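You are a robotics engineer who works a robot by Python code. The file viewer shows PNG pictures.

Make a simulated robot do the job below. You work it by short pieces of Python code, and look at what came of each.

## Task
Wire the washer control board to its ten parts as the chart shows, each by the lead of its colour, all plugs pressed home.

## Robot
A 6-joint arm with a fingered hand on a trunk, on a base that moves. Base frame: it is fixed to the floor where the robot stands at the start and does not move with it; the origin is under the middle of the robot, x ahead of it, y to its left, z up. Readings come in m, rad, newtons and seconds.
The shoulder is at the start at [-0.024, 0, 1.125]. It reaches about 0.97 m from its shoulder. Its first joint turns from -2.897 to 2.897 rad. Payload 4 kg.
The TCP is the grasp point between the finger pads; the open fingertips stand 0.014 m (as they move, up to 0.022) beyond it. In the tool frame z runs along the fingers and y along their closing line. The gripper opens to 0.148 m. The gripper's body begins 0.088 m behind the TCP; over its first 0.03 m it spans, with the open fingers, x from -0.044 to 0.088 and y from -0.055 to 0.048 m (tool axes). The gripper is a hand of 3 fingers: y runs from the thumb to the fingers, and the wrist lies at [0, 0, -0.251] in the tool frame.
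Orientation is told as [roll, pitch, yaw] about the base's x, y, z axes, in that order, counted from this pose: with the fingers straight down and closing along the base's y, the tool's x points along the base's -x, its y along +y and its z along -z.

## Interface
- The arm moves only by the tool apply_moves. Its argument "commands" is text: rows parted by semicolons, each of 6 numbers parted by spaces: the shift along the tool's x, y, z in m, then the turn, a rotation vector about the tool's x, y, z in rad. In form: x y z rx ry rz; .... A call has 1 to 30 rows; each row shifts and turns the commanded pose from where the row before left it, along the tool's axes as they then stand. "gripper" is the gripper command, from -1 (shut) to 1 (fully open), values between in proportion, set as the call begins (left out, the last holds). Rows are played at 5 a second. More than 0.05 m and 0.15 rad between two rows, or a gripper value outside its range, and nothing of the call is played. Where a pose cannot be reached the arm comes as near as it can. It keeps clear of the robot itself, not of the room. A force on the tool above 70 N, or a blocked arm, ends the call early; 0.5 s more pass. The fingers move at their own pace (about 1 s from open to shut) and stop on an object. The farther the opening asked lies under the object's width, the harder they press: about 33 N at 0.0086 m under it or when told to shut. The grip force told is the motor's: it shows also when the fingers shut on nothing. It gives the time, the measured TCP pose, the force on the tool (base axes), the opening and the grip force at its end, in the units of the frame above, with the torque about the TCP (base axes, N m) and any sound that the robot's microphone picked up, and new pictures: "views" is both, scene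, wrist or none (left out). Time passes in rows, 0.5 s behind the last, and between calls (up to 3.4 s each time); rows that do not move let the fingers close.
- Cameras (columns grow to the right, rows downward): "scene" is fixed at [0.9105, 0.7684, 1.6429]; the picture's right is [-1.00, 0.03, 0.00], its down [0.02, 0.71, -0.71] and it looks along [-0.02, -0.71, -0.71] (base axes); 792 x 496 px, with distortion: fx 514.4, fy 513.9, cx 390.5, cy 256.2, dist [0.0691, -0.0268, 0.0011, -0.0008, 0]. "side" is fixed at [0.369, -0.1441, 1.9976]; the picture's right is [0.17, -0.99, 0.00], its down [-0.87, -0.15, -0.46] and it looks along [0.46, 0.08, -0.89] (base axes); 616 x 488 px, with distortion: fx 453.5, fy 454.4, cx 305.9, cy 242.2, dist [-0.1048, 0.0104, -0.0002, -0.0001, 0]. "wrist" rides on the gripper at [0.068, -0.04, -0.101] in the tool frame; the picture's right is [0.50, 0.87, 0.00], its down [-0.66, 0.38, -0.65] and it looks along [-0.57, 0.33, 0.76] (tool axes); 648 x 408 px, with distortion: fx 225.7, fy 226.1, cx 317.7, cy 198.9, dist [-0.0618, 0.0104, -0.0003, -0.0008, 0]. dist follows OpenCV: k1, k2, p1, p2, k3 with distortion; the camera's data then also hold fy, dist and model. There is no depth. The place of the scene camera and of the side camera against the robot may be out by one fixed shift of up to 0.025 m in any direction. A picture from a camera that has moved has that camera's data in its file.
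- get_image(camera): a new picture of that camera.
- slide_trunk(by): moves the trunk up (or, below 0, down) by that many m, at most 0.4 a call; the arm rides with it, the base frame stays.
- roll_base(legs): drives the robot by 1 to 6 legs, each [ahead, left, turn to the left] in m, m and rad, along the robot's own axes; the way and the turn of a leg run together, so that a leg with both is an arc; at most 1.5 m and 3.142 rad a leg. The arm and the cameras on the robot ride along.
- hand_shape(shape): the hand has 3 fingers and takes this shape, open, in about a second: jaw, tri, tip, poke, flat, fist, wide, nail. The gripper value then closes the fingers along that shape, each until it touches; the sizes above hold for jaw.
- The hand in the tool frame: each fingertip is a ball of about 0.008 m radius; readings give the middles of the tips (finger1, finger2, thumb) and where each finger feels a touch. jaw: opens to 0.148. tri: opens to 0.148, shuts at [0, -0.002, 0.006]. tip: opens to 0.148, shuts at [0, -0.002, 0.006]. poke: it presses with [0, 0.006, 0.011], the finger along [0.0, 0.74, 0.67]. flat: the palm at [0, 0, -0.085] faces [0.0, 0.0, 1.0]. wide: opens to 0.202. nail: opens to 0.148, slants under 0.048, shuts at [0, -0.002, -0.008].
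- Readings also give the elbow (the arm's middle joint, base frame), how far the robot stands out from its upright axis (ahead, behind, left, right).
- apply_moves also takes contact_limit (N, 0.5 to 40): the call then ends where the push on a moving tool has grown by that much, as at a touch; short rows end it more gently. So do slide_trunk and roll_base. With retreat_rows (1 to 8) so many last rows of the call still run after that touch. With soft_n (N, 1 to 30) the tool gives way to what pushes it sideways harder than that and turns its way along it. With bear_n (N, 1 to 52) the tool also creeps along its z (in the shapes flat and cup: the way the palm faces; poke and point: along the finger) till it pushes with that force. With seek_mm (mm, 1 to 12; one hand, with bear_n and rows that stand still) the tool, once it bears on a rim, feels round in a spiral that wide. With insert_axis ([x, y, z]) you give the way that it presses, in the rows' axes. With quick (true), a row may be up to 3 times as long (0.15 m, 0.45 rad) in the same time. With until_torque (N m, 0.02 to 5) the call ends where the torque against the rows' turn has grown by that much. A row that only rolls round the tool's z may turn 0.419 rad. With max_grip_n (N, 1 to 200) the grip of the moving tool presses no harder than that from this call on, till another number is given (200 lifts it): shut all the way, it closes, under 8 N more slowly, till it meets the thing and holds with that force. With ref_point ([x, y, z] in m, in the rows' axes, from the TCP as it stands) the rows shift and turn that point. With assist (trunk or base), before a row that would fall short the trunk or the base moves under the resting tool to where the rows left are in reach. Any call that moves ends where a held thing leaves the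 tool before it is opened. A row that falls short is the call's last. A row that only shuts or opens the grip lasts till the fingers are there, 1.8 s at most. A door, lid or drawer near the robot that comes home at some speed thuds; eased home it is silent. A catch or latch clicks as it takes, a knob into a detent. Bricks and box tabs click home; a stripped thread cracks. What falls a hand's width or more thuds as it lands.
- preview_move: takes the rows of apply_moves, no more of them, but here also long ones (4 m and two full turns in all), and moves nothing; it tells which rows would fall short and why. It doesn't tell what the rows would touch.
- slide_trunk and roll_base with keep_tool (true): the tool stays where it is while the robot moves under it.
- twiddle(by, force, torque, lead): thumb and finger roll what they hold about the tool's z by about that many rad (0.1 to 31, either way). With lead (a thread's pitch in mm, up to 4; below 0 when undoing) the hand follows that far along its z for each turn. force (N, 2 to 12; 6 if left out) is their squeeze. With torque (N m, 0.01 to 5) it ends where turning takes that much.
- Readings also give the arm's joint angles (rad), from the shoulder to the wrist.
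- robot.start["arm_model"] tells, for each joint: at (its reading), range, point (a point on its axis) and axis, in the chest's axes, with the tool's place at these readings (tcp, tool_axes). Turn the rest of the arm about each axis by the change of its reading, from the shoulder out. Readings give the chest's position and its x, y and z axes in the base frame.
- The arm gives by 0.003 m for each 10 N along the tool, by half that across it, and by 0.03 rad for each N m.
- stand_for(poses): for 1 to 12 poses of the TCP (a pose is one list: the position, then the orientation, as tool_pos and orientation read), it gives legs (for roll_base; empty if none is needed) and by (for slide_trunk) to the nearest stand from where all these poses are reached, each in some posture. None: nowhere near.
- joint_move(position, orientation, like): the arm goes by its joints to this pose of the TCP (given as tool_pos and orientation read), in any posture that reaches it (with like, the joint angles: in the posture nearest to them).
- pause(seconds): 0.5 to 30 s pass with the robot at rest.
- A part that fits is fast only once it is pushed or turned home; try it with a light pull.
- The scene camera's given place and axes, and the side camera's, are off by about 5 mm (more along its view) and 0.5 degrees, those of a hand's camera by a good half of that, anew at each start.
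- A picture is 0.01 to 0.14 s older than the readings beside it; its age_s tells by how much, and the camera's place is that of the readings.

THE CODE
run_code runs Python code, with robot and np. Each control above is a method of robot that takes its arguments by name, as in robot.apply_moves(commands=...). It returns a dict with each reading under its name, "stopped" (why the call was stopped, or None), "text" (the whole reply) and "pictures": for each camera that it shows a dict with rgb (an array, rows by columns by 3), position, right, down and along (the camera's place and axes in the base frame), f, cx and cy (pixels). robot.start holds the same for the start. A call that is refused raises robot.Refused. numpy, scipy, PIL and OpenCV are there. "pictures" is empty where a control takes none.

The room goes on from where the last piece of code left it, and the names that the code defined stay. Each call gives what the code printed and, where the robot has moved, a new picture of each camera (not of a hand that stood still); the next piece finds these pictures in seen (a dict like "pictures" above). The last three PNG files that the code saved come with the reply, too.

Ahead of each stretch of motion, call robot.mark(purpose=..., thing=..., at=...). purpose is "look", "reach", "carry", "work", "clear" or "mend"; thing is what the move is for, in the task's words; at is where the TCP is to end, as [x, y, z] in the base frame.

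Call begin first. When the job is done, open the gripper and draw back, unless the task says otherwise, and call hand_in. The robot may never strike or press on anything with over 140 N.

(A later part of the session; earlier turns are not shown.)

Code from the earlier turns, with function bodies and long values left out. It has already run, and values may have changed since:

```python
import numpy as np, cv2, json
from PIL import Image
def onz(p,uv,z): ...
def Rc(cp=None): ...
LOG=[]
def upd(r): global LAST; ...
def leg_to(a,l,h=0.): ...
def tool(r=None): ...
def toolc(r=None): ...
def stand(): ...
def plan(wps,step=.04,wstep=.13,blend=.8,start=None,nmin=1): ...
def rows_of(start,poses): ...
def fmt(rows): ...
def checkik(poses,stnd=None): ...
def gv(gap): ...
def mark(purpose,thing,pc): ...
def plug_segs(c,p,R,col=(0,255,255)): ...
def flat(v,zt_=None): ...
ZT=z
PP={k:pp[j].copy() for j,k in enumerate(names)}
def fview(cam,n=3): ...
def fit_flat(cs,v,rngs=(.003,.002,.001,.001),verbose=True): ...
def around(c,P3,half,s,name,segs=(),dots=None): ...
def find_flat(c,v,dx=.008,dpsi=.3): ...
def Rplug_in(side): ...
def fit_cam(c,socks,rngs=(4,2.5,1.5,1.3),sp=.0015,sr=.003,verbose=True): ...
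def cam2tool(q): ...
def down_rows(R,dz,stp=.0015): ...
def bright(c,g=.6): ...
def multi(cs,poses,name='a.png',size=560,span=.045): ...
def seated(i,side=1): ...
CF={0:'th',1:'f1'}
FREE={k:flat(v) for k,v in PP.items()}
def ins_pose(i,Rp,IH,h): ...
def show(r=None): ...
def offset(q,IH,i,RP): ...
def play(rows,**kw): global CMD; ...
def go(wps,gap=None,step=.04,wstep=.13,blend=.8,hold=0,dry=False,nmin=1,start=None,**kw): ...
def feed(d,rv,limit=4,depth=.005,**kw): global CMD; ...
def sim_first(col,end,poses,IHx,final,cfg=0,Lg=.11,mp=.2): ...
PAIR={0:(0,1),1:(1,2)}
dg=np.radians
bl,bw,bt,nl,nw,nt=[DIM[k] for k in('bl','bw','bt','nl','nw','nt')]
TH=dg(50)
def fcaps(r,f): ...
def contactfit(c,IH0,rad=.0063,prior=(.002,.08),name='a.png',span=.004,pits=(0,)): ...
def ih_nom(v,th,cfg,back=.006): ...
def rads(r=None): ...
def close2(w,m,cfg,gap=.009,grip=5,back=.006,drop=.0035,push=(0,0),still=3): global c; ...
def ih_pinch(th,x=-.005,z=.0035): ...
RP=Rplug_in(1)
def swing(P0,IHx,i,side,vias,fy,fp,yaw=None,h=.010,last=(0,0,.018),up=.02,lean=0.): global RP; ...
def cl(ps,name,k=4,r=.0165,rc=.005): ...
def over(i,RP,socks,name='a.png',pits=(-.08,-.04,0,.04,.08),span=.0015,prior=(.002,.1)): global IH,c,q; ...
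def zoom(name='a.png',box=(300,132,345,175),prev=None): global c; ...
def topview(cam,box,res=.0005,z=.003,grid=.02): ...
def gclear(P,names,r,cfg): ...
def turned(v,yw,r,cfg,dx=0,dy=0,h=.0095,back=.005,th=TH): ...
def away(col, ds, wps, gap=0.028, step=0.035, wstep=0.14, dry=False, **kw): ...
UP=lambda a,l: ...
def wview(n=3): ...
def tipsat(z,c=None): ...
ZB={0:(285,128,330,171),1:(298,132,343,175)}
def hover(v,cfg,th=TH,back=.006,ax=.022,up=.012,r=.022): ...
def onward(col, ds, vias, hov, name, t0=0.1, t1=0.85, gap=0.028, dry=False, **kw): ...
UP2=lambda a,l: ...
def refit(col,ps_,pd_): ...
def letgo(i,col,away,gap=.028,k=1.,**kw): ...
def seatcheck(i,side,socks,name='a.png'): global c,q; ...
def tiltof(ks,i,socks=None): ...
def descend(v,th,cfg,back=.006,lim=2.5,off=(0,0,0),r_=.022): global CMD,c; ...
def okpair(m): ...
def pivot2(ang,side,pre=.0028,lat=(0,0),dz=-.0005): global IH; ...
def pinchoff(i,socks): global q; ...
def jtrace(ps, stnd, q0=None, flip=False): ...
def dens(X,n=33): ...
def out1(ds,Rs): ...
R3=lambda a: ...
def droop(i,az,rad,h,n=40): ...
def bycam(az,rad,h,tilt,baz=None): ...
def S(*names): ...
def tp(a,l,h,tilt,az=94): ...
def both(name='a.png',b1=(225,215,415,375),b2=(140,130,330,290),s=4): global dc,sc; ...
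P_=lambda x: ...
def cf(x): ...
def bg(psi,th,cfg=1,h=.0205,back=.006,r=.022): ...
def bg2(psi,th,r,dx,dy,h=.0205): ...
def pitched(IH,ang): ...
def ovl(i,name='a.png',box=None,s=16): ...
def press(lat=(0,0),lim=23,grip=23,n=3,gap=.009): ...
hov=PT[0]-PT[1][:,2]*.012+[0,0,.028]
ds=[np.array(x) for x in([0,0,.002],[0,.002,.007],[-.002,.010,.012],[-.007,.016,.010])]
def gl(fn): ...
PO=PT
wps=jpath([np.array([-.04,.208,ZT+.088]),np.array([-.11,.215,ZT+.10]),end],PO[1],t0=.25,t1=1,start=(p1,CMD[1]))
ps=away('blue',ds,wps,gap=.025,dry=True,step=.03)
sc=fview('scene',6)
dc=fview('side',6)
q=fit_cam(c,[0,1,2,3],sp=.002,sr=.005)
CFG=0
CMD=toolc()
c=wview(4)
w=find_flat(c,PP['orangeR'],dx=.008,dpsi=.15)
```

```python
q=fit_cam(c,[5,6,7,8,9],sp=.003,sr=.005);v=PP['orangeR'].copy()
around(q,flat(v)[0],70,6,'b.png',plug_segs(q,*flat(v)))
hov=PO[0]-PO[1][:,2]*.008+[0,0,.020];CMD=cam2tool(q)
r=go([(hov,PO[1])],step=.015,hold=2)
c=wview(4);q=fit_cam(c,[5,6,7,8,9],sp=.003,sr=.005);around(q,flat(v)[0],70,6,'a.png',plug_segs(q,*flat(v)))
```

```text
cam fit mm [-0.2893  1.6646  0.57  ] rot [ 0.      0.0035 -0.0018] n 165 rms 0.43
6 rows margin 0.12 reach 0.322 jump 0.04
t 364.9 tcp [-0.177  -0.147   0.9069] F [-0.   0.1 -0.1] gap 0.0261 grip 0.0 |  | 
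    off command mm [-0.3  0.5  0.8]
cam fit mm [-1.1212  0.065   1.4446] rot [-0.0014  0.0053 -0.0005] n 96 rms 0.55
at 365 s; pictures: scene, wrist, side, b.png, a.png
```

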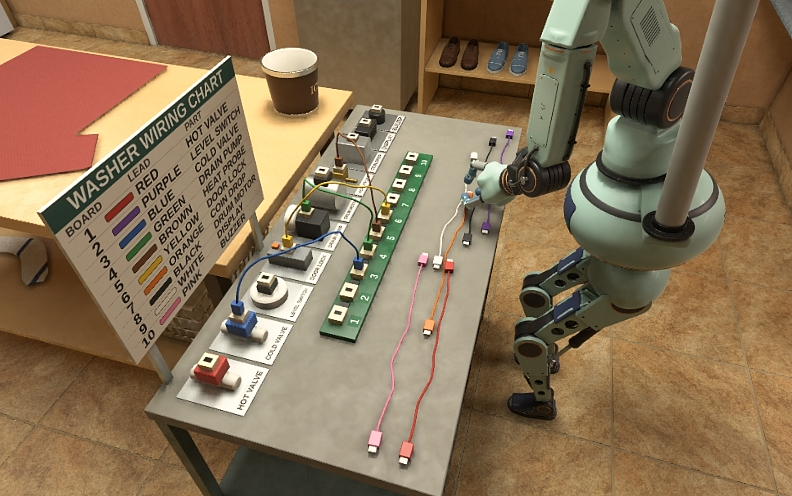

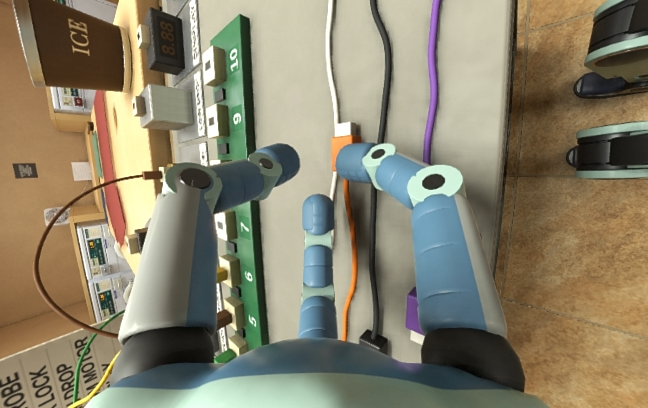

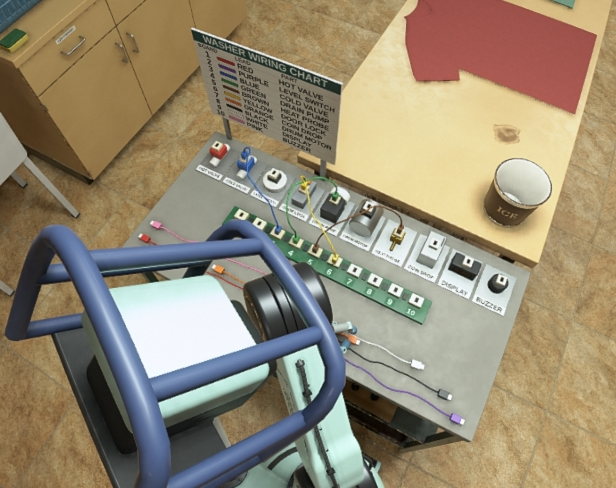

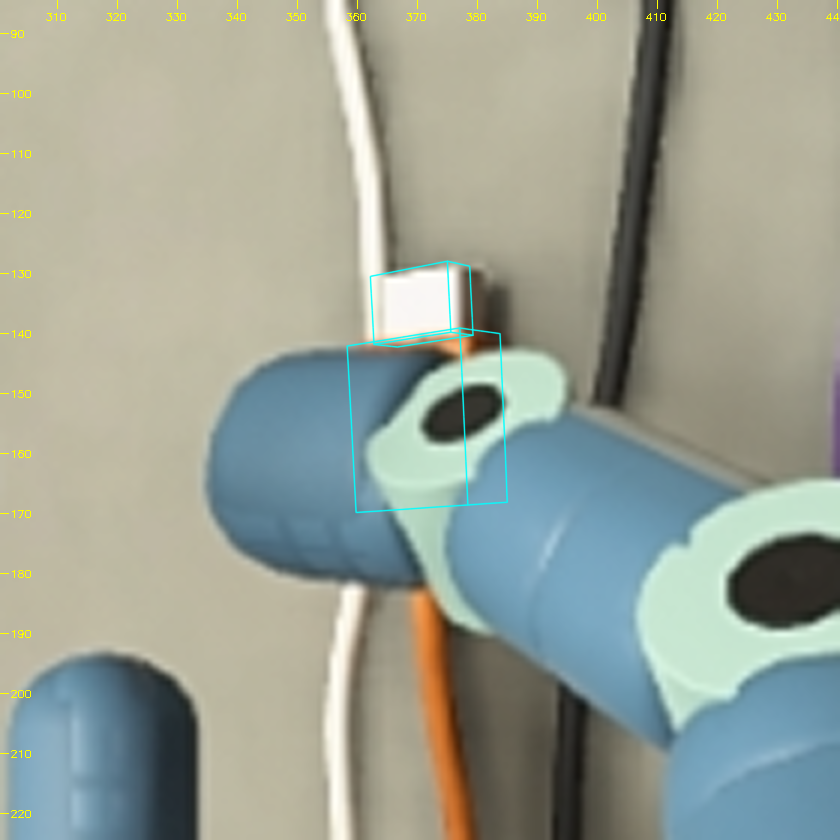

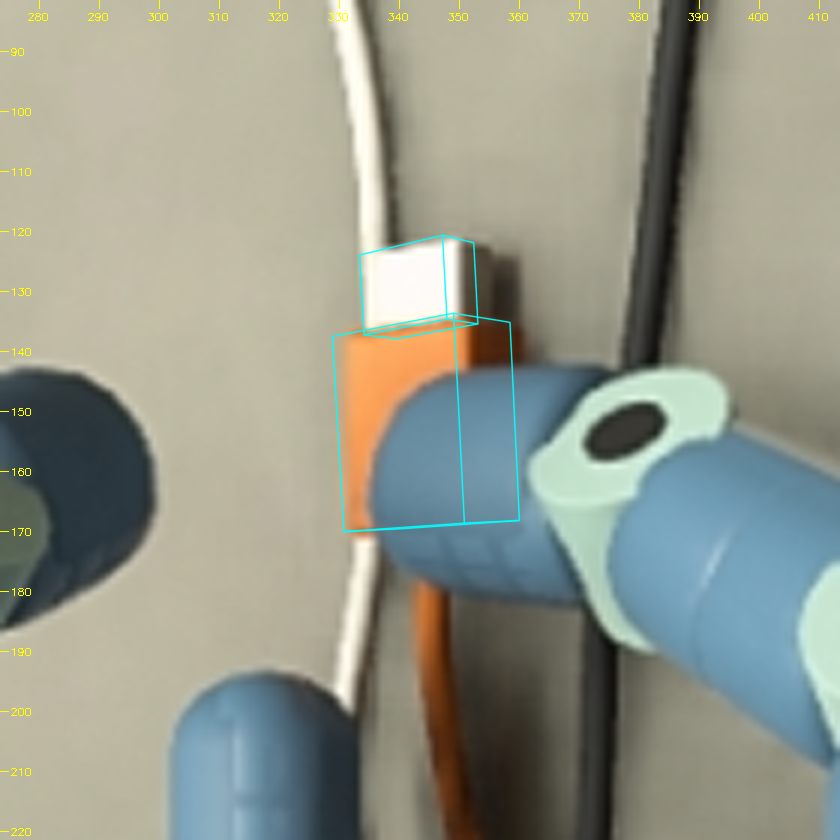

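```python
v=fit_flat(q,v+[-.002,0,0],rngs=(.0015,.001,.001))
def tipplot(cam,v,poses,r,cfg,name='a.png',half=.05,res=.00012):
    box=(v[0]-half,v[0]+half,v[1]-half*1.2,v[1]+half*1.2);im=topview(cam,box,res,z=.002,grid=.01);px=lambda X:(int((box[3]-X[1])/res),int((box[1]-X[0])/res))
    z=flat(v);cv2.polylines(im,[np.array([px(z[0]+z[1]@[sx*bl/2,sy*bw/2,0]) for sx,sy in((-1,-1),(1,-1),(1,1),(-1,1))])],True,(0,255,255),1)
    for (p,R),col in zip(poses,((255,0,0),(0,160,0),(0,0,255))):
        for f_ in('f1','f2','th'):
            if f_==CF[cfg]: continue
            (A_,B_,rad),*_=fcaps(r,f_);cv2.circle(im,px(p+R@A_),int(.008/res),col,1);cv2.line(im,px(p+R@A_),px(p+R@B_),col,1)
    Image.fromarray(im).save(name)
PO=turned(v,dg(43),.0205,0,-.011,-.005);Pm=turned(v,dg(22),.0205,0,-.004,-.001);Pq=turned(v,0,.0205,0,-.001,0)
tipplot(q,v,[PO,Pm,Pq],.0205,0);print(gclear(PO,['orangeR'],.0205,0),checkik([PO,Pm,Pq]))
```

```text
flat fit [-0.1689 -0.1657 -1.5748] moved [ 0.0009  0.0003 -0.0605] n 38 rms 0.43
[2.1] margin 0.18 reach 0.455 jump 0.35
at 365 s; pictures: a.png
```

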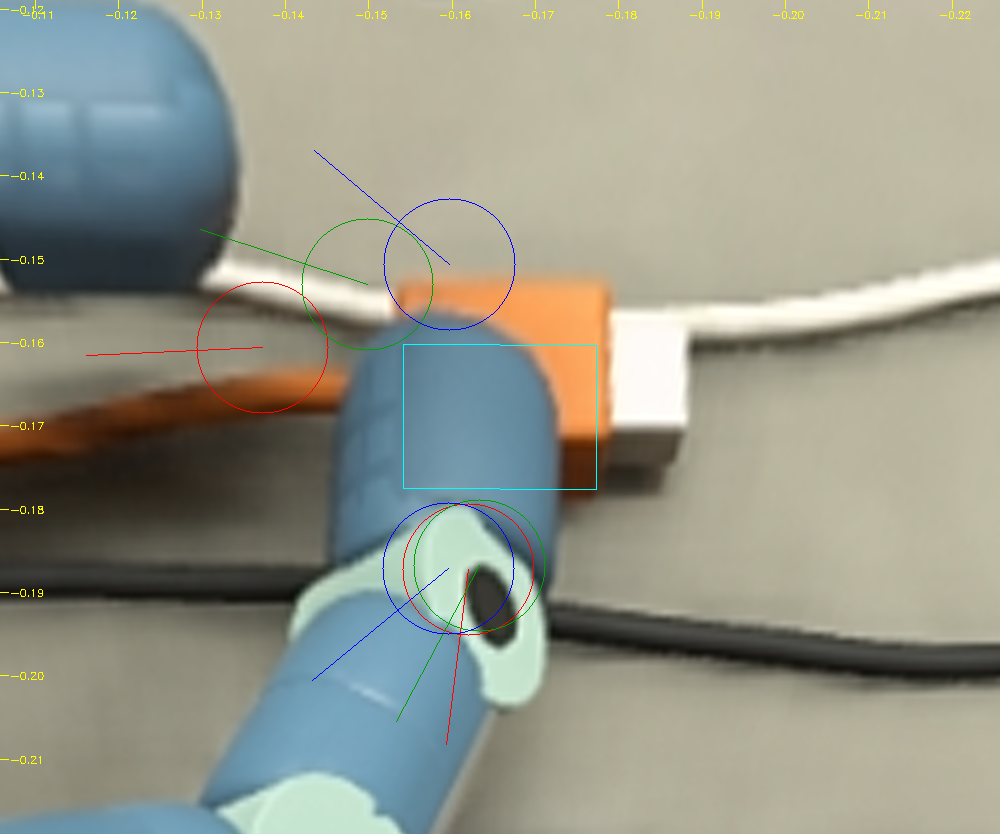

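```python
PO=turned(v,dg(41),.0205,0,-.0105,-.004);print(gclear(PO,['orangeR'],.0205,0));PP['orangeR']=v;FREE['orangeR']=flat(v)
CMD=cam2tool(q)
s0,a=plan([(PO[0]+[0,0,.011],PO[1])],step=.008,start=CMD);r=play(rows_of(s0,a)+down_rows(PO[1],.0115,.0022),contact_limit=2.5);print(rads())
c=wview(4);q=fit_cam(c,[5,6,7,8,9],sp=.003,sr=.005,verbose=False);w=fit_flat(q,v,rngs=(.002,.001,.001));print(tipsat(flat(w),q));around(q,flat(w)[0],70,6,'a.png',plug_segs(q,*flat(w)))
```

```text
[1.6]
t 367.6 tcp [-0.1694 -0.1524  0.8812] F [0.4 0.3 1.5] gap 0.026 grip 0.1 | stopped in row 10: the force on the tool changed by as much as was ask | 
    off command mm [0. 0. 0.]
r [20.9 20.2 20.3] touch []
flat fit [-0.1664 -0.1661 -1.5478] moved [ 0.0025 -0.0004  0.027 ] n 52 rms 0.76
[[-3.7, -19.3, 4.7], [-26.0, 9.1, 5.1], [-0.8, 6.0, 29.1]]
at 368 s; pictures: scene, wrist, side, a.png
```

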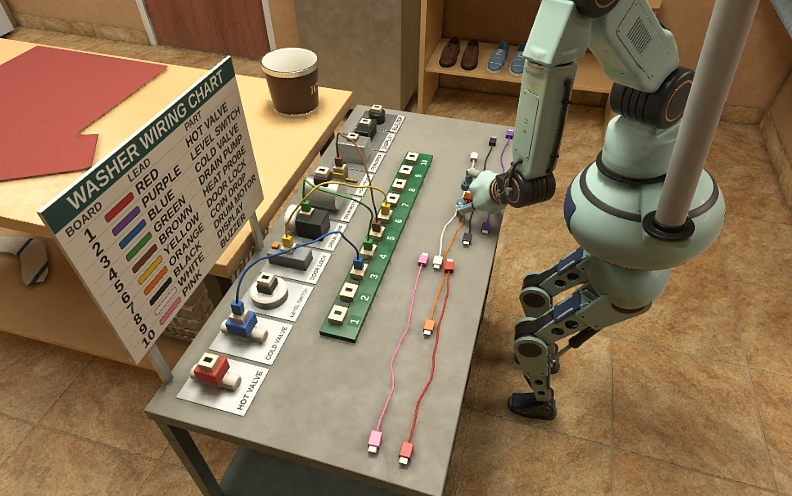

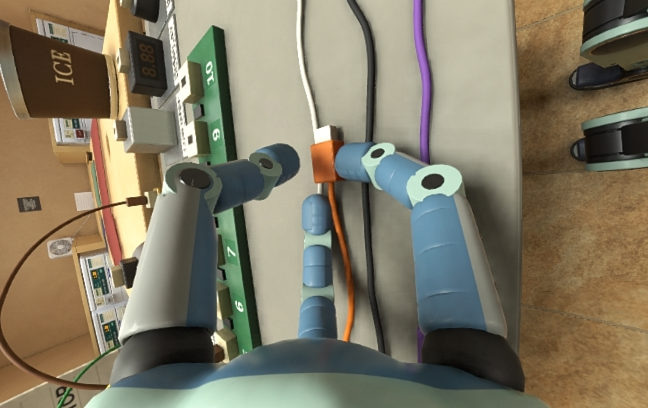

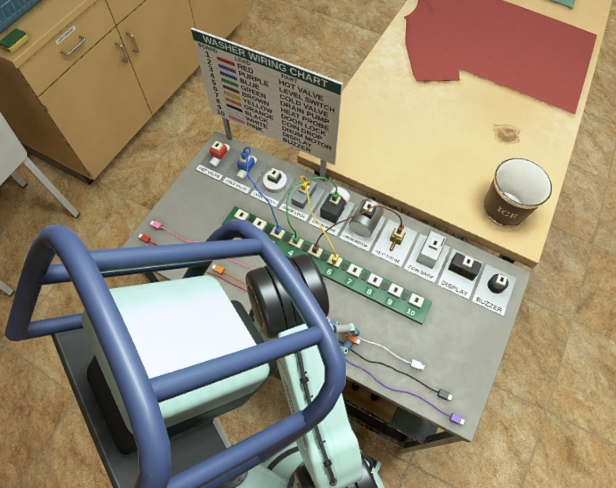

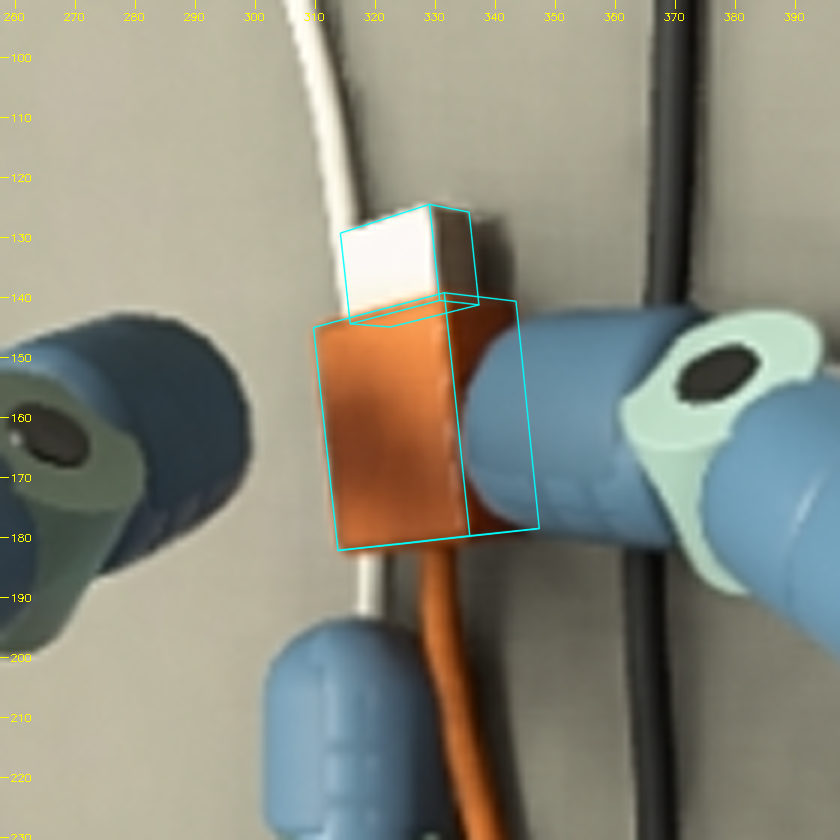

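```python
p,R=cam2tool(q);CMD=(np.r_[p[:2],CMD[0][2]],R);hz=CMD[0][2]-PO[0][2];print(hz)
Pm=turned(w,dg(22),.0205,0,-.0035,-.0003,h=.0095+hz-.0006);Pq=turned(w,0,.0205,0,-.001,0,h=.0095+hz-.0006)
r=go([Pm,Pq],step=.008,wstep=.11,blend=.3,contact_limit=6);print(rads())
c=wview(4);w=find_flat(c,w,dx=.004,dpsi=.1);m=np.array(tipsat(flat(w),c))[list(PAIR[0])]*1e-3;print('pair',np.round(m*1e3,1).tolist(),okpair(m));multi([dict(c,rgb=bright(c,.8)),fview('side')],[flat(w)],'a.png',600,.045)
```

```text
0.00023290191517566505
8 rows margin 0.23 reach 0.453 jump 0.09
t 369.6 tcp [-0.1636 -0.1638  0.8817] F [0.4 0.3 1.8] gap 0.0265 grip 0.0 |  | 
    off command mm [ 2.9 -1.7  1.1]
r [20.3 20.2 20.3] touch []
flat [-0.1635 -0.1672 -1.5519] moved [ 0.0029 -0.0012 -0.0041]
pair [[-6.5, -18.3, 4.7], [-6.0, 17.5, 4.8]] True
at 370 s; pictures: scene, wrist, side, a.png
```

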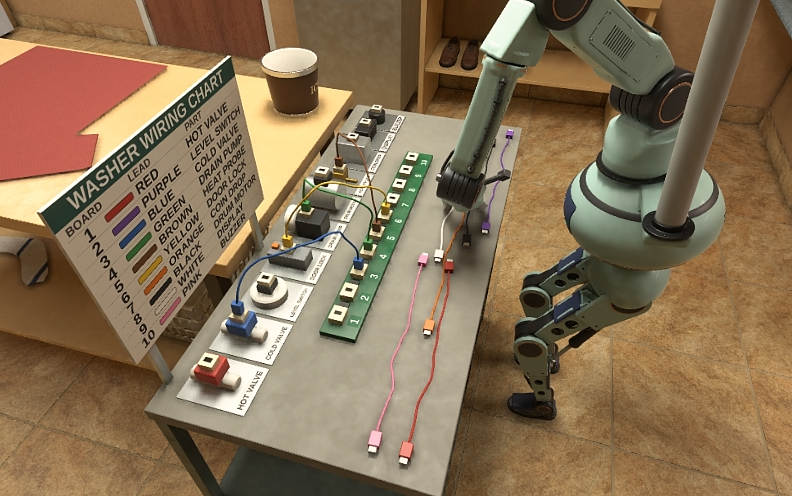

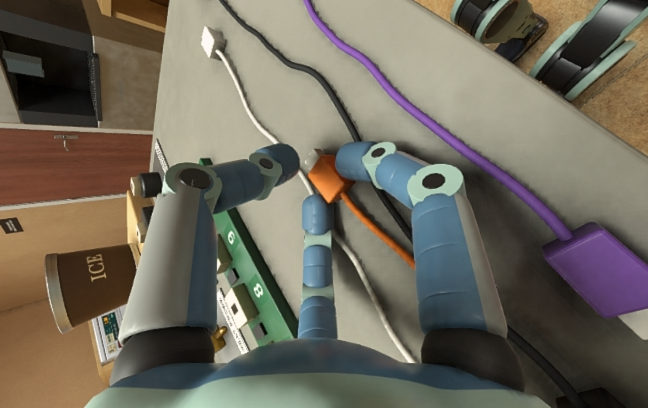

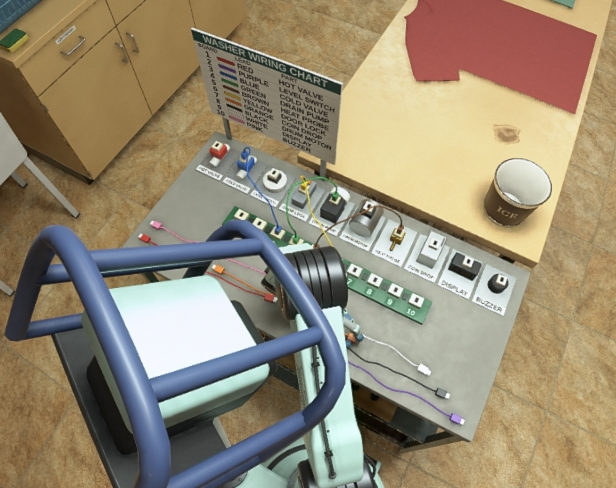

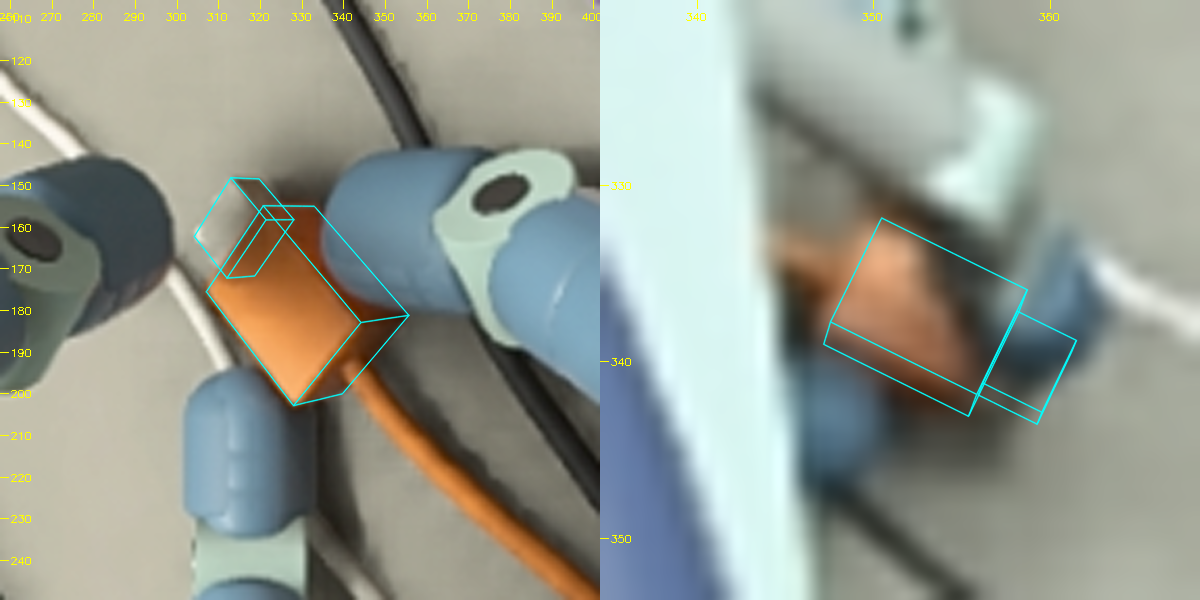

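```python
z=flat(w);print([np.round((onz(c,u,ZT+.002)-z[0])@z[1]*1e3,1).tolist() for u in((300,173),(310,192),(338,238),(357,135),(378,200))])
FREE['orangeR']=z;PP['orangeR']=w
P0,IHx=ih_nom(w,TH,0,back=.006)
for vias in([(-.13,-.165,.07),(-.06,-.13,.095)],):
    wps=swing(P0,IHx,6,-1,vias,[.3,.8],[.3,.85],up=.02)
    s0,ps=plan(wps,.035,.14,.8,start=P0);print(len(ps),checkik(ps),cl(ps[1:],'orangeR'))
    rd=sim_first('orange','R',ps,IHx,seated(6,-1),0)
print(cl([ins_pose(6,Rplug_in(-1),IHx,-.0074)],'orangeR'))
```

```text
[[24.1, 19.5, -4.0], [8.3, 22.5, -4.0], [-28.7, 26.7, -4.0], [4.9, -29.4, -4.0], [-29.7, -12.5, -4.0]]
14 margin 0.45 reach 0.496 jump 0.28 [((18.7, 12, 28), 'sock7'), ((19.2, 12, 25), 'sock6'), ((28.7, 0, 0), 'table'), ((31.0, 12, 28), 'board')]
  free plug p [-0.162  0.217  0.006] nose [-0.54  0.84 -0.  ] face [-0.01 -0.    1.  ] hand-cord 35 
  cord [[-0.013, -0.055, 0.095], [-0.037, 0.003, 0.09], [-0.061, 0.053, 0.06], [-0.089, 0.102, 0.029], [-0.121, 0.154, 0.011]]
[((1.9, 0, 24), 'sock6'), ((2.6, 0, 28), 'sock7'), ((13.6, 0, 28), 'board'), ((25.6, 0, 28), 'table')]
at 370 s; pictures: none, as the robot has not moved
```

```python
r=close2(w,m,0,drop=.0035);IH=ih_pinch(TH);c=wview(4);IH=contactfit(c,IH,pits=(-.08,-.04,0,.04,.08),span=.003)
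```

```text
t 370.7 tcp [-0.1635 -0.1608  0.8769] F [-0.1  1.   3.5] gap 0.0157 grip 4.8 |  | 
    tips [[0.0137, 0.004, 0.0049], [-0.015, 0.0049, 0.0061], [0.0006, -0.0114, 0.004]] touch [[0.0075, 0.005, 0.0047], [-0.0091, 0.0055, 0.0051], None]
    off command mm [ 2.8  0.4 -0.2]
r [14.3 15.8 11.4] touch [1, 1, 0]
coarse [0.5 0.  0. ] -0.04 in hand: theta 48.9 tips [[-5.9, -14.4, 4.0], [-5.1, 14.3, 3.3], [3.8, -1.8, 16.5]] n 87 rms 0.24 moved [-0.1  0.1  0.1] [-0.03  0.02  0.01]
at 371 s; pictures: scene, wrist, side, a.png
```

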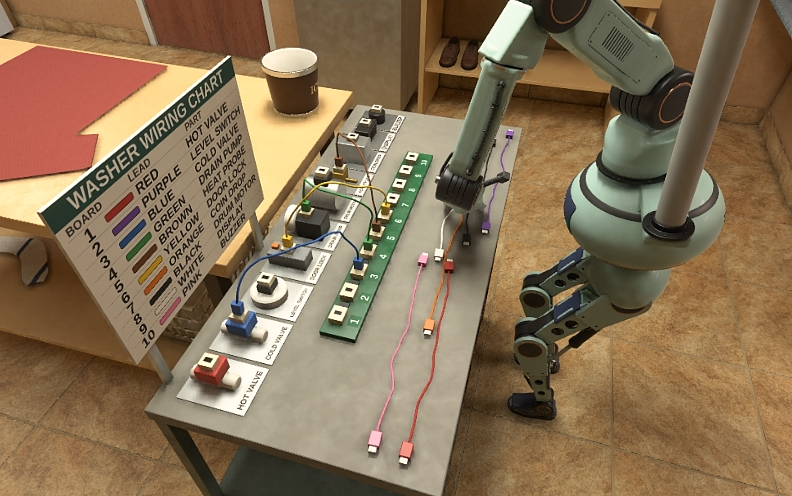

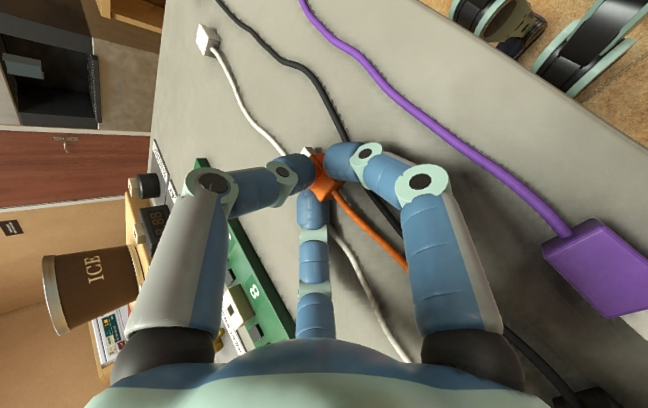

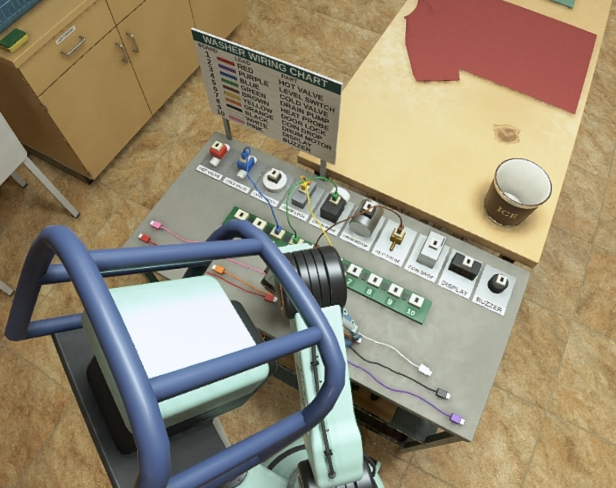

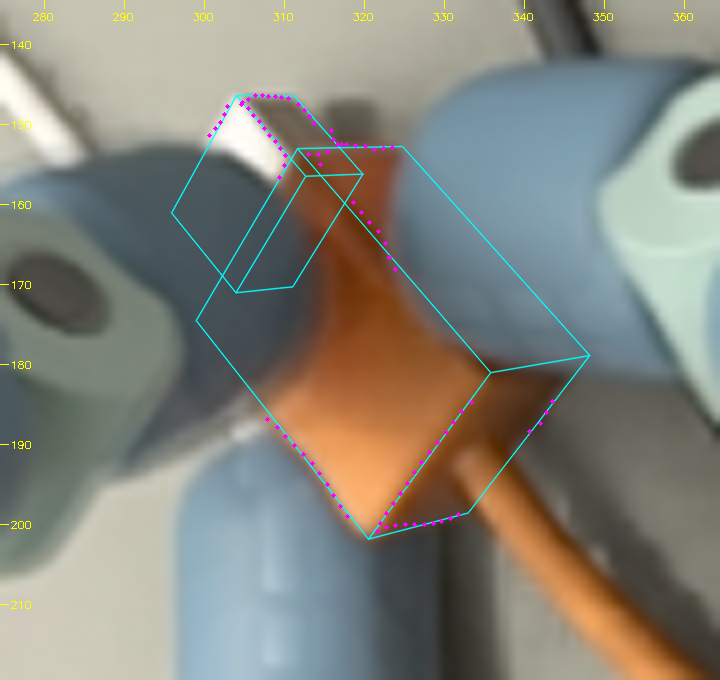

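```python
for n,L_ in enumerate(LOG):
    if 'snap' in str(L_.get('heard','')) and L_['time_s']<225:
        for K_ in LOG[max(0,n-4):n+2]: print(K_['time_s'],'gap',K_['finger_gap'],'grip',K_['grip_force'],np.round(np.array(K_['fingertips'])*1e3,1).tolist(),np.round(Rc().T@np.array(K_.get('mean force',K_['wrist_force'])),1),'z %.4f'%K_['tool_pos'][2],'tilt %.0f'%np.degrees(np.arccos(-tool(K_)[1][2,2])),K_.get('heard',''))
        print()
```

```text
16.8 gap 0.0097 grip 14.4 [[14.3, 5.8, 5.3], [-13.5, 4.9, 5.4], [0.0, -1.1, 2.9]] [ 0.1  0.1 -0.2] z 0.8811 tilt 55 
19.0 gap 0.0084 grip 15.2 [[14.3, 5.8, 5.3], [-13.7, 5.9, 5.0], [0.0, -1.1, 2.9]] [ 0.1 -0.6  0. ] z 0.9321 tilt 55 
23.6 gap 0.0088 grip 15.3 [[14.3, 5.8, 5.3], [-13.7, 5.9, 5.0], [0.0, -1.1, 2.9]] [ 0.5 -0.5 -0.1] z 0.9175 tilt 33 
26.3 gap 0.0085 grip 15.5 [[13.8, 7.6, 4.8], [-13.7, 5.9, 5.0], [0.0, -1.1, 2.9]] [-0.1  0.4  0.3] z 0.9103 tilt 31 
28.8 gap 0.0088 grip 24.0 [[13.9, 7.2, 4.9], [-14.3, 5.8, 3.4], [0.3, 0.2, 2.4]] [-0.6  0.9 12.7] z 0.9013 tilt 31 snap
30.5 gap 0.0087 grip 24.2 [[13.9, 7.2, 4.9], [-14.3, 5.8, 3.4], [-0.7, 0.1, 2.8]] [-0.3 -0.9  1. ] z 0.9031 tilt 31 

63.1 gap 0.0064 grip 12.3 [[12.2, 4.9, 5.5], [-12.7, 3.4, 5.3], [-0.3, -5.7, 4.0]] [-0.7 -0.1 -0.7] z 0.9189 tilt 52 
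68.6 gap 0.0054 grip 11.6 [[10.9, 3.3, 6.1], [-12.7, 3.4, 5.3], [-0.6, -4.9, 2.8]] [ 0.2 -0.2 -0.2] z 0.9430 tilt 34 
70.8 gap 0.0055 grip 11.8 [[10.9, 3.4, 6.5], [-12.2, 3.2, 6.5], [0.0, -3.9, 3.8]] [-0.4 -0.9  1.8] z 0.9299 tilt 33 
73.2 gap 0.0057 grip 22.0 [[10.7, 3.5, 5.8], [-11.1, 1.7, 4.6], [0.2, -1.7, 1.7]] [-2.2 -1.3  2.3] z 0.9267 tilt 33 
75.8 gap 0.0058 grip 23.8 [[11.4, 1.9, 5.0], [-11.1, 1.7, 4.6], [0.0, 0.6, 0.1]] [-5.6  0.2 20.4] z 0.9192 tilt 33 snap
78.1 gap 0.0059 grip 24.7 [[10.2, -1.8, 4.2], [-9.8, -1.0, 4.4], [0.0, 0.6, 0.1]] [-2.2 -0.6 -1.6] z 0.9215 tilt 33 

88.3 gap 0.0097 grip 0.0 [[17.4, 9.4, 5.4], [-16.1, 7.3, 6.2], [0.6, -6.6, 6.2]] [-0.2  0.4  1.2] z 0.8796 tilt 52 
89.9 gap 0.005 grip 12.9 [[15.2, 7.3, 5.0], [-13.0, 6.3, 5.2], [0.5, -0.2, 4.2]] [ 0.3  0.2 -0.2] z 0.9144 tilt 52 
93.2 gap 0.0047 grip 13.7 [[15.2, 7.3, 5.0], [-13.0, 6.3, 5.2], [0.5, 1.2, 2.1]] [-0.2 -0.1 -0.4] z 0.9260 tilt 28 
95.3 gap 0.0048 grip 13.1 [[14.4, 7.9, 4.8], [-13.3, 6.9, 5.0], [0.5, 1.2, 2.1]] [0.8 0.8 1.6] z 0.9098 tilt 31 
97.8 gap 0.0051 grip 19.7 [[14.5, 3.1, 4.2], [-12.2, 3.6, 4.4], [0.6, 6.9, -0.9]] [-3.5  5.9 15.1] z 0.8985 tilt 31 snap
99.8 gap 0.0013 grip 0.0 [[12.6, 0.8, 5.0], [-15.1, 5.2, 4.9], [-0.2, 4.4, 2.1]] [-1.1  3.2 -0.4] z 0.9032 tilt 31 

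149.7 gap 0.0106 grip 7.0 [[15.7, 7.0, 4.1], [-14.0, 8.4, 5.3], [0.8, -6.5, 4.4]] [1.3 0.  0. ] z 0.9701 tilt 6 
151.9 gap 0.0106 grip 6.9 [[15.7, 7.0, 4.1], [-12.9, 8.4, 6.1], [-0.2, -5.9, 5.1]] [-0.2 -0.1 -0.3] z 0.9535 tilt 30 
154.1 gap 0.0112 grip 6.9 [[14.9, 7.2, 4.9], [-12.9, 8.5, 5.0], [0.0, -6.6, 5.0]] [ 0.5 -1.3  0.2] z 0.9445 tilt 28 
155.7 gap 0.0101 grip 7.0 [[15.3, 6.8, 5.2], [-14.8, 6.7, 4.9], [0.3, -4.0, 4.9]] [0.4 0.3 1.5] z 0.9437 tilt 21 
158.3 gap 0.0111 grip 23.6 [[15.4, 6.6, 4.1], [-11.9, 5.9, 4.2], [0.2, -0.6, 1.4]] [-2.8  0.3 20.2] z 0.9362 tilt 19 snap
160.3 gap 0.0108 grip 24.0 [[15.2, 5.0, 3.5], [-12.3, 3.4, 4.4], [-0.1, -1.1, 1.8]] [-1.8 -1.8 -4. ] z 0.9373 tilt 18 

205.3 gap 0.0162 grip 8.0 [[6.2, 3.8, 4.4], [-13.2, 8.9, 5.4], [0.2, -16.7, 4.7]] [0.7 0.4 6.1] z 0.9173 tilt 24 
207.0 gap 0.0156 grip 8.0 [[5.4, 3.3, 3.4], [-13.2, 8.9, 5.4], [0.4, -15.8, 6.0]] [-0.3 -0.4  4.1] z 0.9171 tilt 24 
208.7 gap 0.0147 grip 7.2 [[5.4, 2.7, 3.8], [-13.5, 7.8, 5.2], [0.3, -16.7, 5.3]] [ 0.5 -1.8  1.5] z 0.9181 tilt 9 
209.6 gap 0.0154 grip 26.2 [[1.9, 1.2, 2.2], [-13.5, 7.8, 5.2], [-0.2, -15.4, 5.0]] [ 0.3 -1.5  0. ] z 0.9180 tilt 9 
210.8 gap 0.0166 grip 25.8 [[0.7, 1.3, 0.6], [-12.8, 8.6, 3.2], [-0.3, -14.4, 3.6]] [-2.   4.3 15.7] z 0.9079 tilt 9 snap
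212.8 gap 0.0161 grip 25.9 [[0.0, 0.2, 0.3], [-11.9, 9.5, 4.2], [0.2, -14.9, 4.9]] [-1.3  1.1 -5.5] z 0.9091 tilt 8
at 371 s; pictures: none, as the robot has not moved
```

```python
for K_ in LOG:
    if 257<K_['time_s']<276 or 225<K_['time_s']<244 or 299<K_['time_s']<308: print(K_['time_s'],K_.get('shape'),'gap',K_['finger_gap'],'grip',K_['grip_force'],np.round(np.array(K_['fingertips'])*1e3,1).tolist(),np.round(Rc().T@np.array(K_.get('mean force',K_['wrist_force'])),1),'z %.4f'%K_['tool_pos'][2],'tilt %.0f'%np.degrees(np.arccos(-tool(K_)[1][2,2])),K_.get('heard',''),None if K_.get('touch') is None else [None if t_x is None else np.round(np.array(t_x)*1e3,1).tolist() for t_x in K_['touch']])
print([(K_['time_s'],K_.get('shape')) for n,K_ in enumerate(LOG) if n==0 or K_.get('shape')!=LOG[n-1].get('shape')])
```

```text
228.3 jaw gap 0.0158 grip 13.8 [[0.6, 2.2, -0.8], [-14.7, 10.0, 5.8], [0.1, -13.9, 5.2]] [-0.4  0.9  0.3] z 0.9795 tilt 3  [[0.2, -4.1, 8.4], [-12.2, 5.2, 6.0], [-3.1, -9.8, 5.3]]
230.4 jaw gap 0.0152 grip 8.8 [[3.4, 1.5, -0.4], [-14.0, 9.3, 6.2], [0.5, -15.2, 5.6]] [ 0.2 -0.3 -0.2] z 0.9788 tilt 3  [None, [-10.6, 5.9, 5.9], [-2.8, -10.1, 5.2]]
234.4 jaw gap 0.0161 grip 14.0 [[0.7, 1.4, -1.3], [-14.1, 8.7, 6.4], [-0.7, -14.7, 4.2]] [ 0.1  0.2 -0.2] z 0.9608 tilt 36  [[-0.4, -4.9, 6.4], [-11.2, 5.2, 6.7], [-3.0, -10.7, 5.0]]
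236.2 jaw gap 0.0158 grip 18.9 [[0.9, 0.3, -0.9], [-14.1, 8.7, 6.4], [-0.7, -14.7, 4.2]] [-0.8 -0.5  0.8] z 0.9528 tilt 35  [[-0.7, -4.7, 6.9], [-11.6, 5.1, 5.5], [-2.8, -9.8, 5.2]]
237.9 jaw gap 0.016 grip 15.9 [[0.0, 0.1, -1.8], [-14.9, 8.5, 5.6], [0.2, -15.7, 4.7]] [-0.8  0.6  0.3] z 0.9511 tilt 35  [[-3.7, -1.9, 6.3], [-12.2, 5.1, 5.1], [-1.7, -9.9, 5.3]]
239.8 jaw gap 0.0152 grip 19.4 [[-1.0, 0.4, -1.2], [-15.7, 9.1, 5.9], [-0.7, -14.6, 4.2]] [-2.2 -1.8  1.1] z 0.9538 tilt 14  [[-4.6, -3.8, 2.5], [-11.9, 5.0, 5.3], [-2.6, -9.8, 4.6]]
241.1 jaw gap 0.0156 grip 20.0 [[-2.3, 0.3, -2.5], [-14.8, 7.6, 6.1], [-0.7, -14.6, 4.2]] [ 1.7 -1.6 17.8] z 0.9440 tilt 14 snap [[-5.5, -5.0, 0.5], [-12.5, 5.0, 6.2], [-2.7, -10.1, 4.7]]
242.8 jaw gap 0.0145 grip 9.6 [[1.2, 0.7, -0.4], [-15.9, 8.5, 5.3], [-0.2, -15.2, 6.0]] [-0.1 -0.2 -0.5] z 0.9466 tilt 14  [None, [-12.2, 4.5, 5.5], [-3.0, -10.0, 5.5]]
243.9 jaw gap 0.0155 grip 19.9 [[-0.9, -1.0, -3.1], [-14.2, 8.9, 5.9], [-0.2, -14.4, 4.9]] [-0.8 -0.8 -3.4] z 0.9470 tilt 14  [[-5.5, -5.2, 1.0], [-11.9, 5.2, 6.3], [-2.7, -10.1, 5.3]]
258.1 jaw gap 0.0175 grip 5.3 [[14.9, 6.0, 5.0], [-15.5, 5.2, 5.4], [0.2, -12.1, 3.7]] [-0.1 -0.  -0.2] z 0.8785 tilt 50  [[9.0, 5.2, 4.6], [-8.7, 4.4, 4.9], None]
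264.0 jaw gap 0.0146 grip 20.1 [[13.7, 2.7, 4.1], [-13.4, 2.2, 4.9], [-0.3, -5.1, 0.8]] [ 0.1  0.3 -0.4] z 0.8768 tilt 50  [[10.0, 2.9, 4.3], [-7.9, 1.6, 5.4], [-0.4, -1.7, 5.4]]
268.2 jaw gap 0.0145 grip 10.2 [[14.4, 3.5, 5.2], [-14.1, 2.3, 5.3], [0.5, -7.9, 2.2]] [-0.1 -0.3 -0.4] z 0.9230 tilt 39  [[8.9, 3.4, 4.4], [-9.3, 2.8, 5.1], [0.3, -1.7, 6.1]]
270.4 jaw gap 0.0149 grip 9.9 [[14.4, 3.5, 5.2], [-14.5, 2.9, 5.0], [0.5, -7.9, 2.2]] [0.2 0.2 0.8] z 0.9125 tilt 38  [[9.4, 3.9, 4.8], [-8.7, 2.9, 4.8], [-0.3, -1.5, 5.8]]
272.2 jaw gap 0.0158 grip 20.3 [[14.6, 5.2, 3.7], [-12.6, 2.9, 3.6], [0.6, -0.7, -2.0]] [-1.  -0.8 18.8] z 0.9025 tilt 38  [[9.7, 5.1, 3.7], [-7.6, 2.6, 4.6], [-0.4, 2.8, 2.0]]
273.1 jaw gap 0.0148 grip 22.4 [[12.9, 2.3, 2.7], [-13.7, -2.1, 2.7], [0.1, 2.2, -5.0]] [ 1.5 -1.3 18.1] z 0.8978 tilt 38  [[8.9, 4.8, 9.7], [-10.3, -3.9, 10.8], [-2.5, 5.9, 2.0]]
274.5 jaw gap 0.0139 grip 10.6 [[13.4, 2.0, 3.9], [-13.0, -3.4, 3.3], [0.2, -3.4, -0.7]] [-0.7 -1.4 -0.7] z 0.8991 tilt 38  [[8.1, 3.1, 8.0], [-9.0, -0.3, 9.2], None]
300.9 jaw gap 0.0185 grip 13.8 [[0.8, 1.0, -2.0], [-14.3, 8.6, 5.4], [-0.1, -16.8, 4.9]] [-0.3 -0.3 -0.1] z 0.9442 tilt 36  [[-2.0, -2.2, 7.3], [-10.3, 3.6, 5.1], [-2.6, -11.5, 5.0]]
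303.1 jaw gap 0.0186 grip 19.8 [[1.0, 1.4, -1.5], [-13.3, 8.2, 4.6], [0.0, -16.2, 4.5]] [-0.   1.9  0.4] z 0.9319 tilt 34  [[-1.6, -1.6, 7.5], [-11.1, 4.0, 4.6], [-2.4, -11.2, 4.8]]
304.9 jaw gap 0.0187 grip 19.9 [[-0.3, -0.6, -1.6], [-13.9, 7.4, 4.7], [-0.3, -14.8, 4.5]] [ 1.1 -2.2  4. ] z 0.9334 tilt 15  [[-5.6, -0.1, 3.7], [-11.3, 4.5, 4.7], [-2.2, -10.3, 4.1]]
306.1 jaw gap 0.0191 grip 22.9 [[-1.1, 0.2, -2.8], [-14.2, 9.8, 5.1], [-0.3, -14.8, 4.5]] [ 2.9  2.6 17.3] z 0.9269 tilt 14 snap [[-5.1, -1.8, 4.0], [-11.6, 4.4, 4.6], [-2.6, -11.6, 3.3]]
307.5 jaw gap 0.0185 grip 22.6 [[-1.1, 0.1, -2.4], [-11.5, 10.0, 5.2], [-0.3, -14.8, 4.5]] [-2.2 -1.2 -3.7] z 0.9263 tilt 14  [[-5.1, -0.5, 3.0], [-9.0, 6.0, 4.9], [-2.2, -11.4, 3.5]]
[(2.8, 'jaw'), (190.3, 'nail'), (195.1, 'jaw')]
at 371 s; pictures: none, as the robot has not moved
```

```python
IHx=pitched(IH,dg(2))
wps=swing(CMD,IHx,6,-1,[(-.13,-.165,.07),(-.06,-.13,.095)],[.3,.8],[.3,.85],up=.02)
ps=go(wps,dry=True,step=.035,wstep=.14);print(cl(ps[1:],'orangeR'))
mark('carry','orange lead, plug to socket 7',ps[-1][0]);r=go(wps,step=.035,wstep=.14,hold=1,gripper=gv(.009),max_grip_n=10)
FREE.pop('orangeR');IH=IHx;d,rv=over(6,RP,[5,6,7,8])
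```

```text
14 rows margin 0.45 reach 0.493 jump 0.27
[((21.2, 12, 25), 'sock6'), ((21.7, 12, 28), 'sock7'), ((27.1, 0, 0), 'table'), ((33.4, 12, 28), 'board')]
15 rows margin 0.45 reach 0.493 jump 0.27
t 374.3 tcp [ 0.0007 -0.1012  0.9251] F [-0.4  0.4  0. ] gap 0.0135 grip 10.0 |  | 
    tips [[0.014, 0.0021, 0.0051], [-0.0147, 0.003, 0.0054], [0.0008, -0.0064, 0.0018]] touch [[0.0084, 0.0023, 0.0046], [-0.0085, 0.0035, 0.0055], [0.0002, -0.002, 0.0063]]
    off command mm [ 1.6 -0.7  2.3]
coarse [1.5 0.  0.5] -0.04 in hand: theta 50.8 tips [[-5.9, -14.3, 3.8], [-5.7, 14.4, 3.3], [-2.9, -1.2, 12.6]] n 83 rms 0.22 moved [ 0.5 -0.8 -0.9] [0.02 0.04 0.01]
socket fit mm [-0.4 -0.4 -1.6] n 68 rms 0.45
nose - slot mm [ 1.2 -2.7 10.9] plug rot [ 0.004 -0.027 -0.013]
at 374 s; pictures: scene, wrist, side, a.png
```

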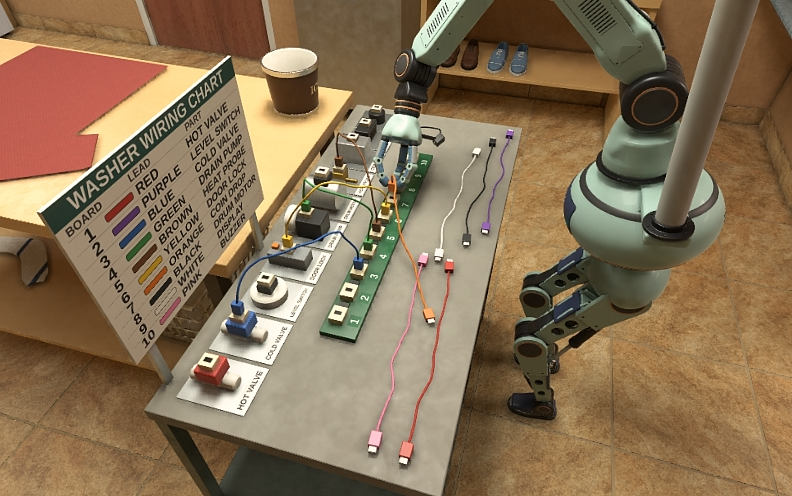

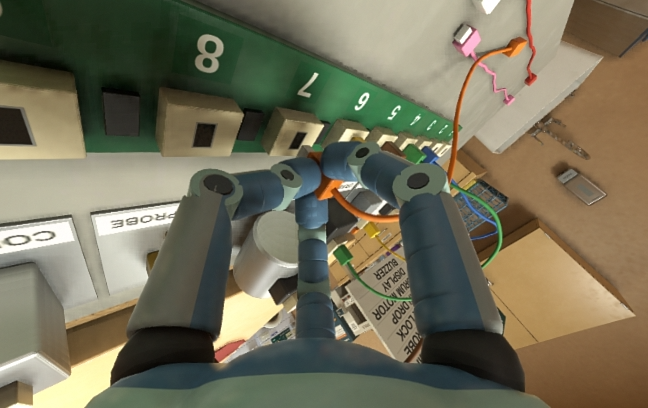

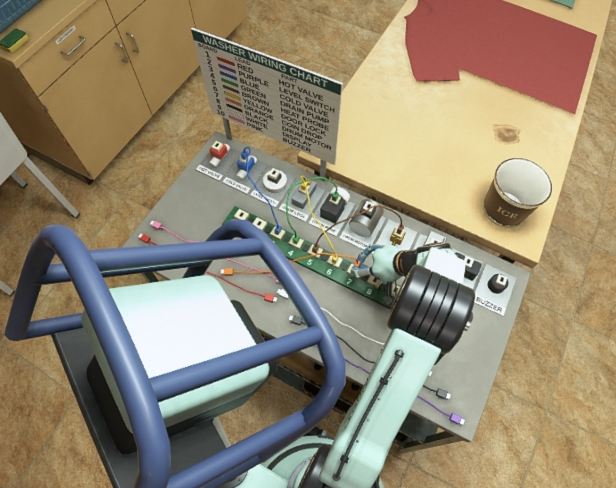

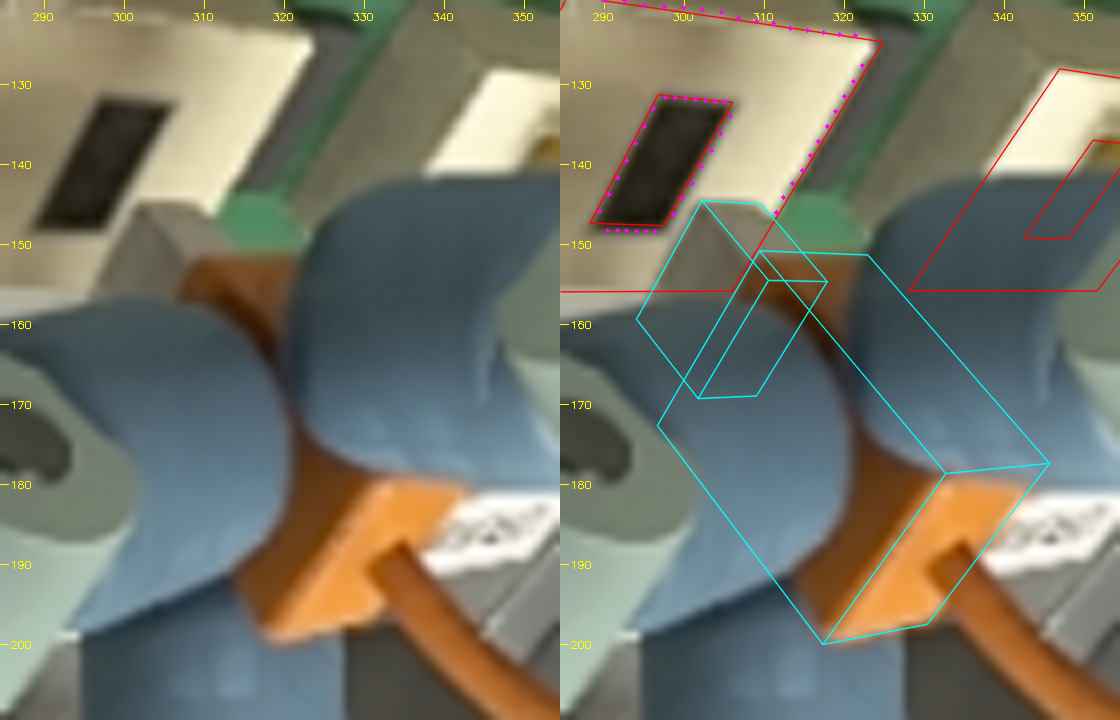

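```python
mark('work','orange plug into socket 7',CMD[0]-[0,0,.018]);r=feed(d,rv*[.8,.3,.7],limit=4,depth=.006);zoom(box=ZB[CFG]);print(rads());m_=pinchoff(6,[5,6,7,8]);ovl(6,'b.png',(285,128,330,168));offset(q,IH,6,RP)
```

```text
t 376.4 tcp [ 0.0013 -0.099   0.911 ] F [-0.4 -0.1  0.7] gap 0.0132 grip 10.0 | stopped in row 8: the force on the tool changed by as much as was aske | 
    tips [[0.0141, 0.0037, 0.0047], [-0.0137, 0.0038, 0.0043], [0.0008, -0.0064, 0.0018]] touch [[0.0089, 0.003, 0.0047], [-0.0094, 0.0034, 0.005], [-0.0004, -0.0017, 0.0057]]
    off command mm [0. 0. 0.]
r [14.6 14.2  6.4] touch [1, 1, 1]
socket fit mm [-1.3 -0.4 -1.1] n 39 rms 0.30
pinch - slot mm [-0.5 -3.3 25.8] hand tilt 39.7
px per mm a,l,z [[-0.71, 1.21], [1.13, 0.01], [0.84, 1.06]]
nose - slot mm [ 0.5  0.  -2.2] plug rot [ 0.009 -0.019 -0.005]
at 376 s; pictures: scene, wrist, side, a.png, b.png
```

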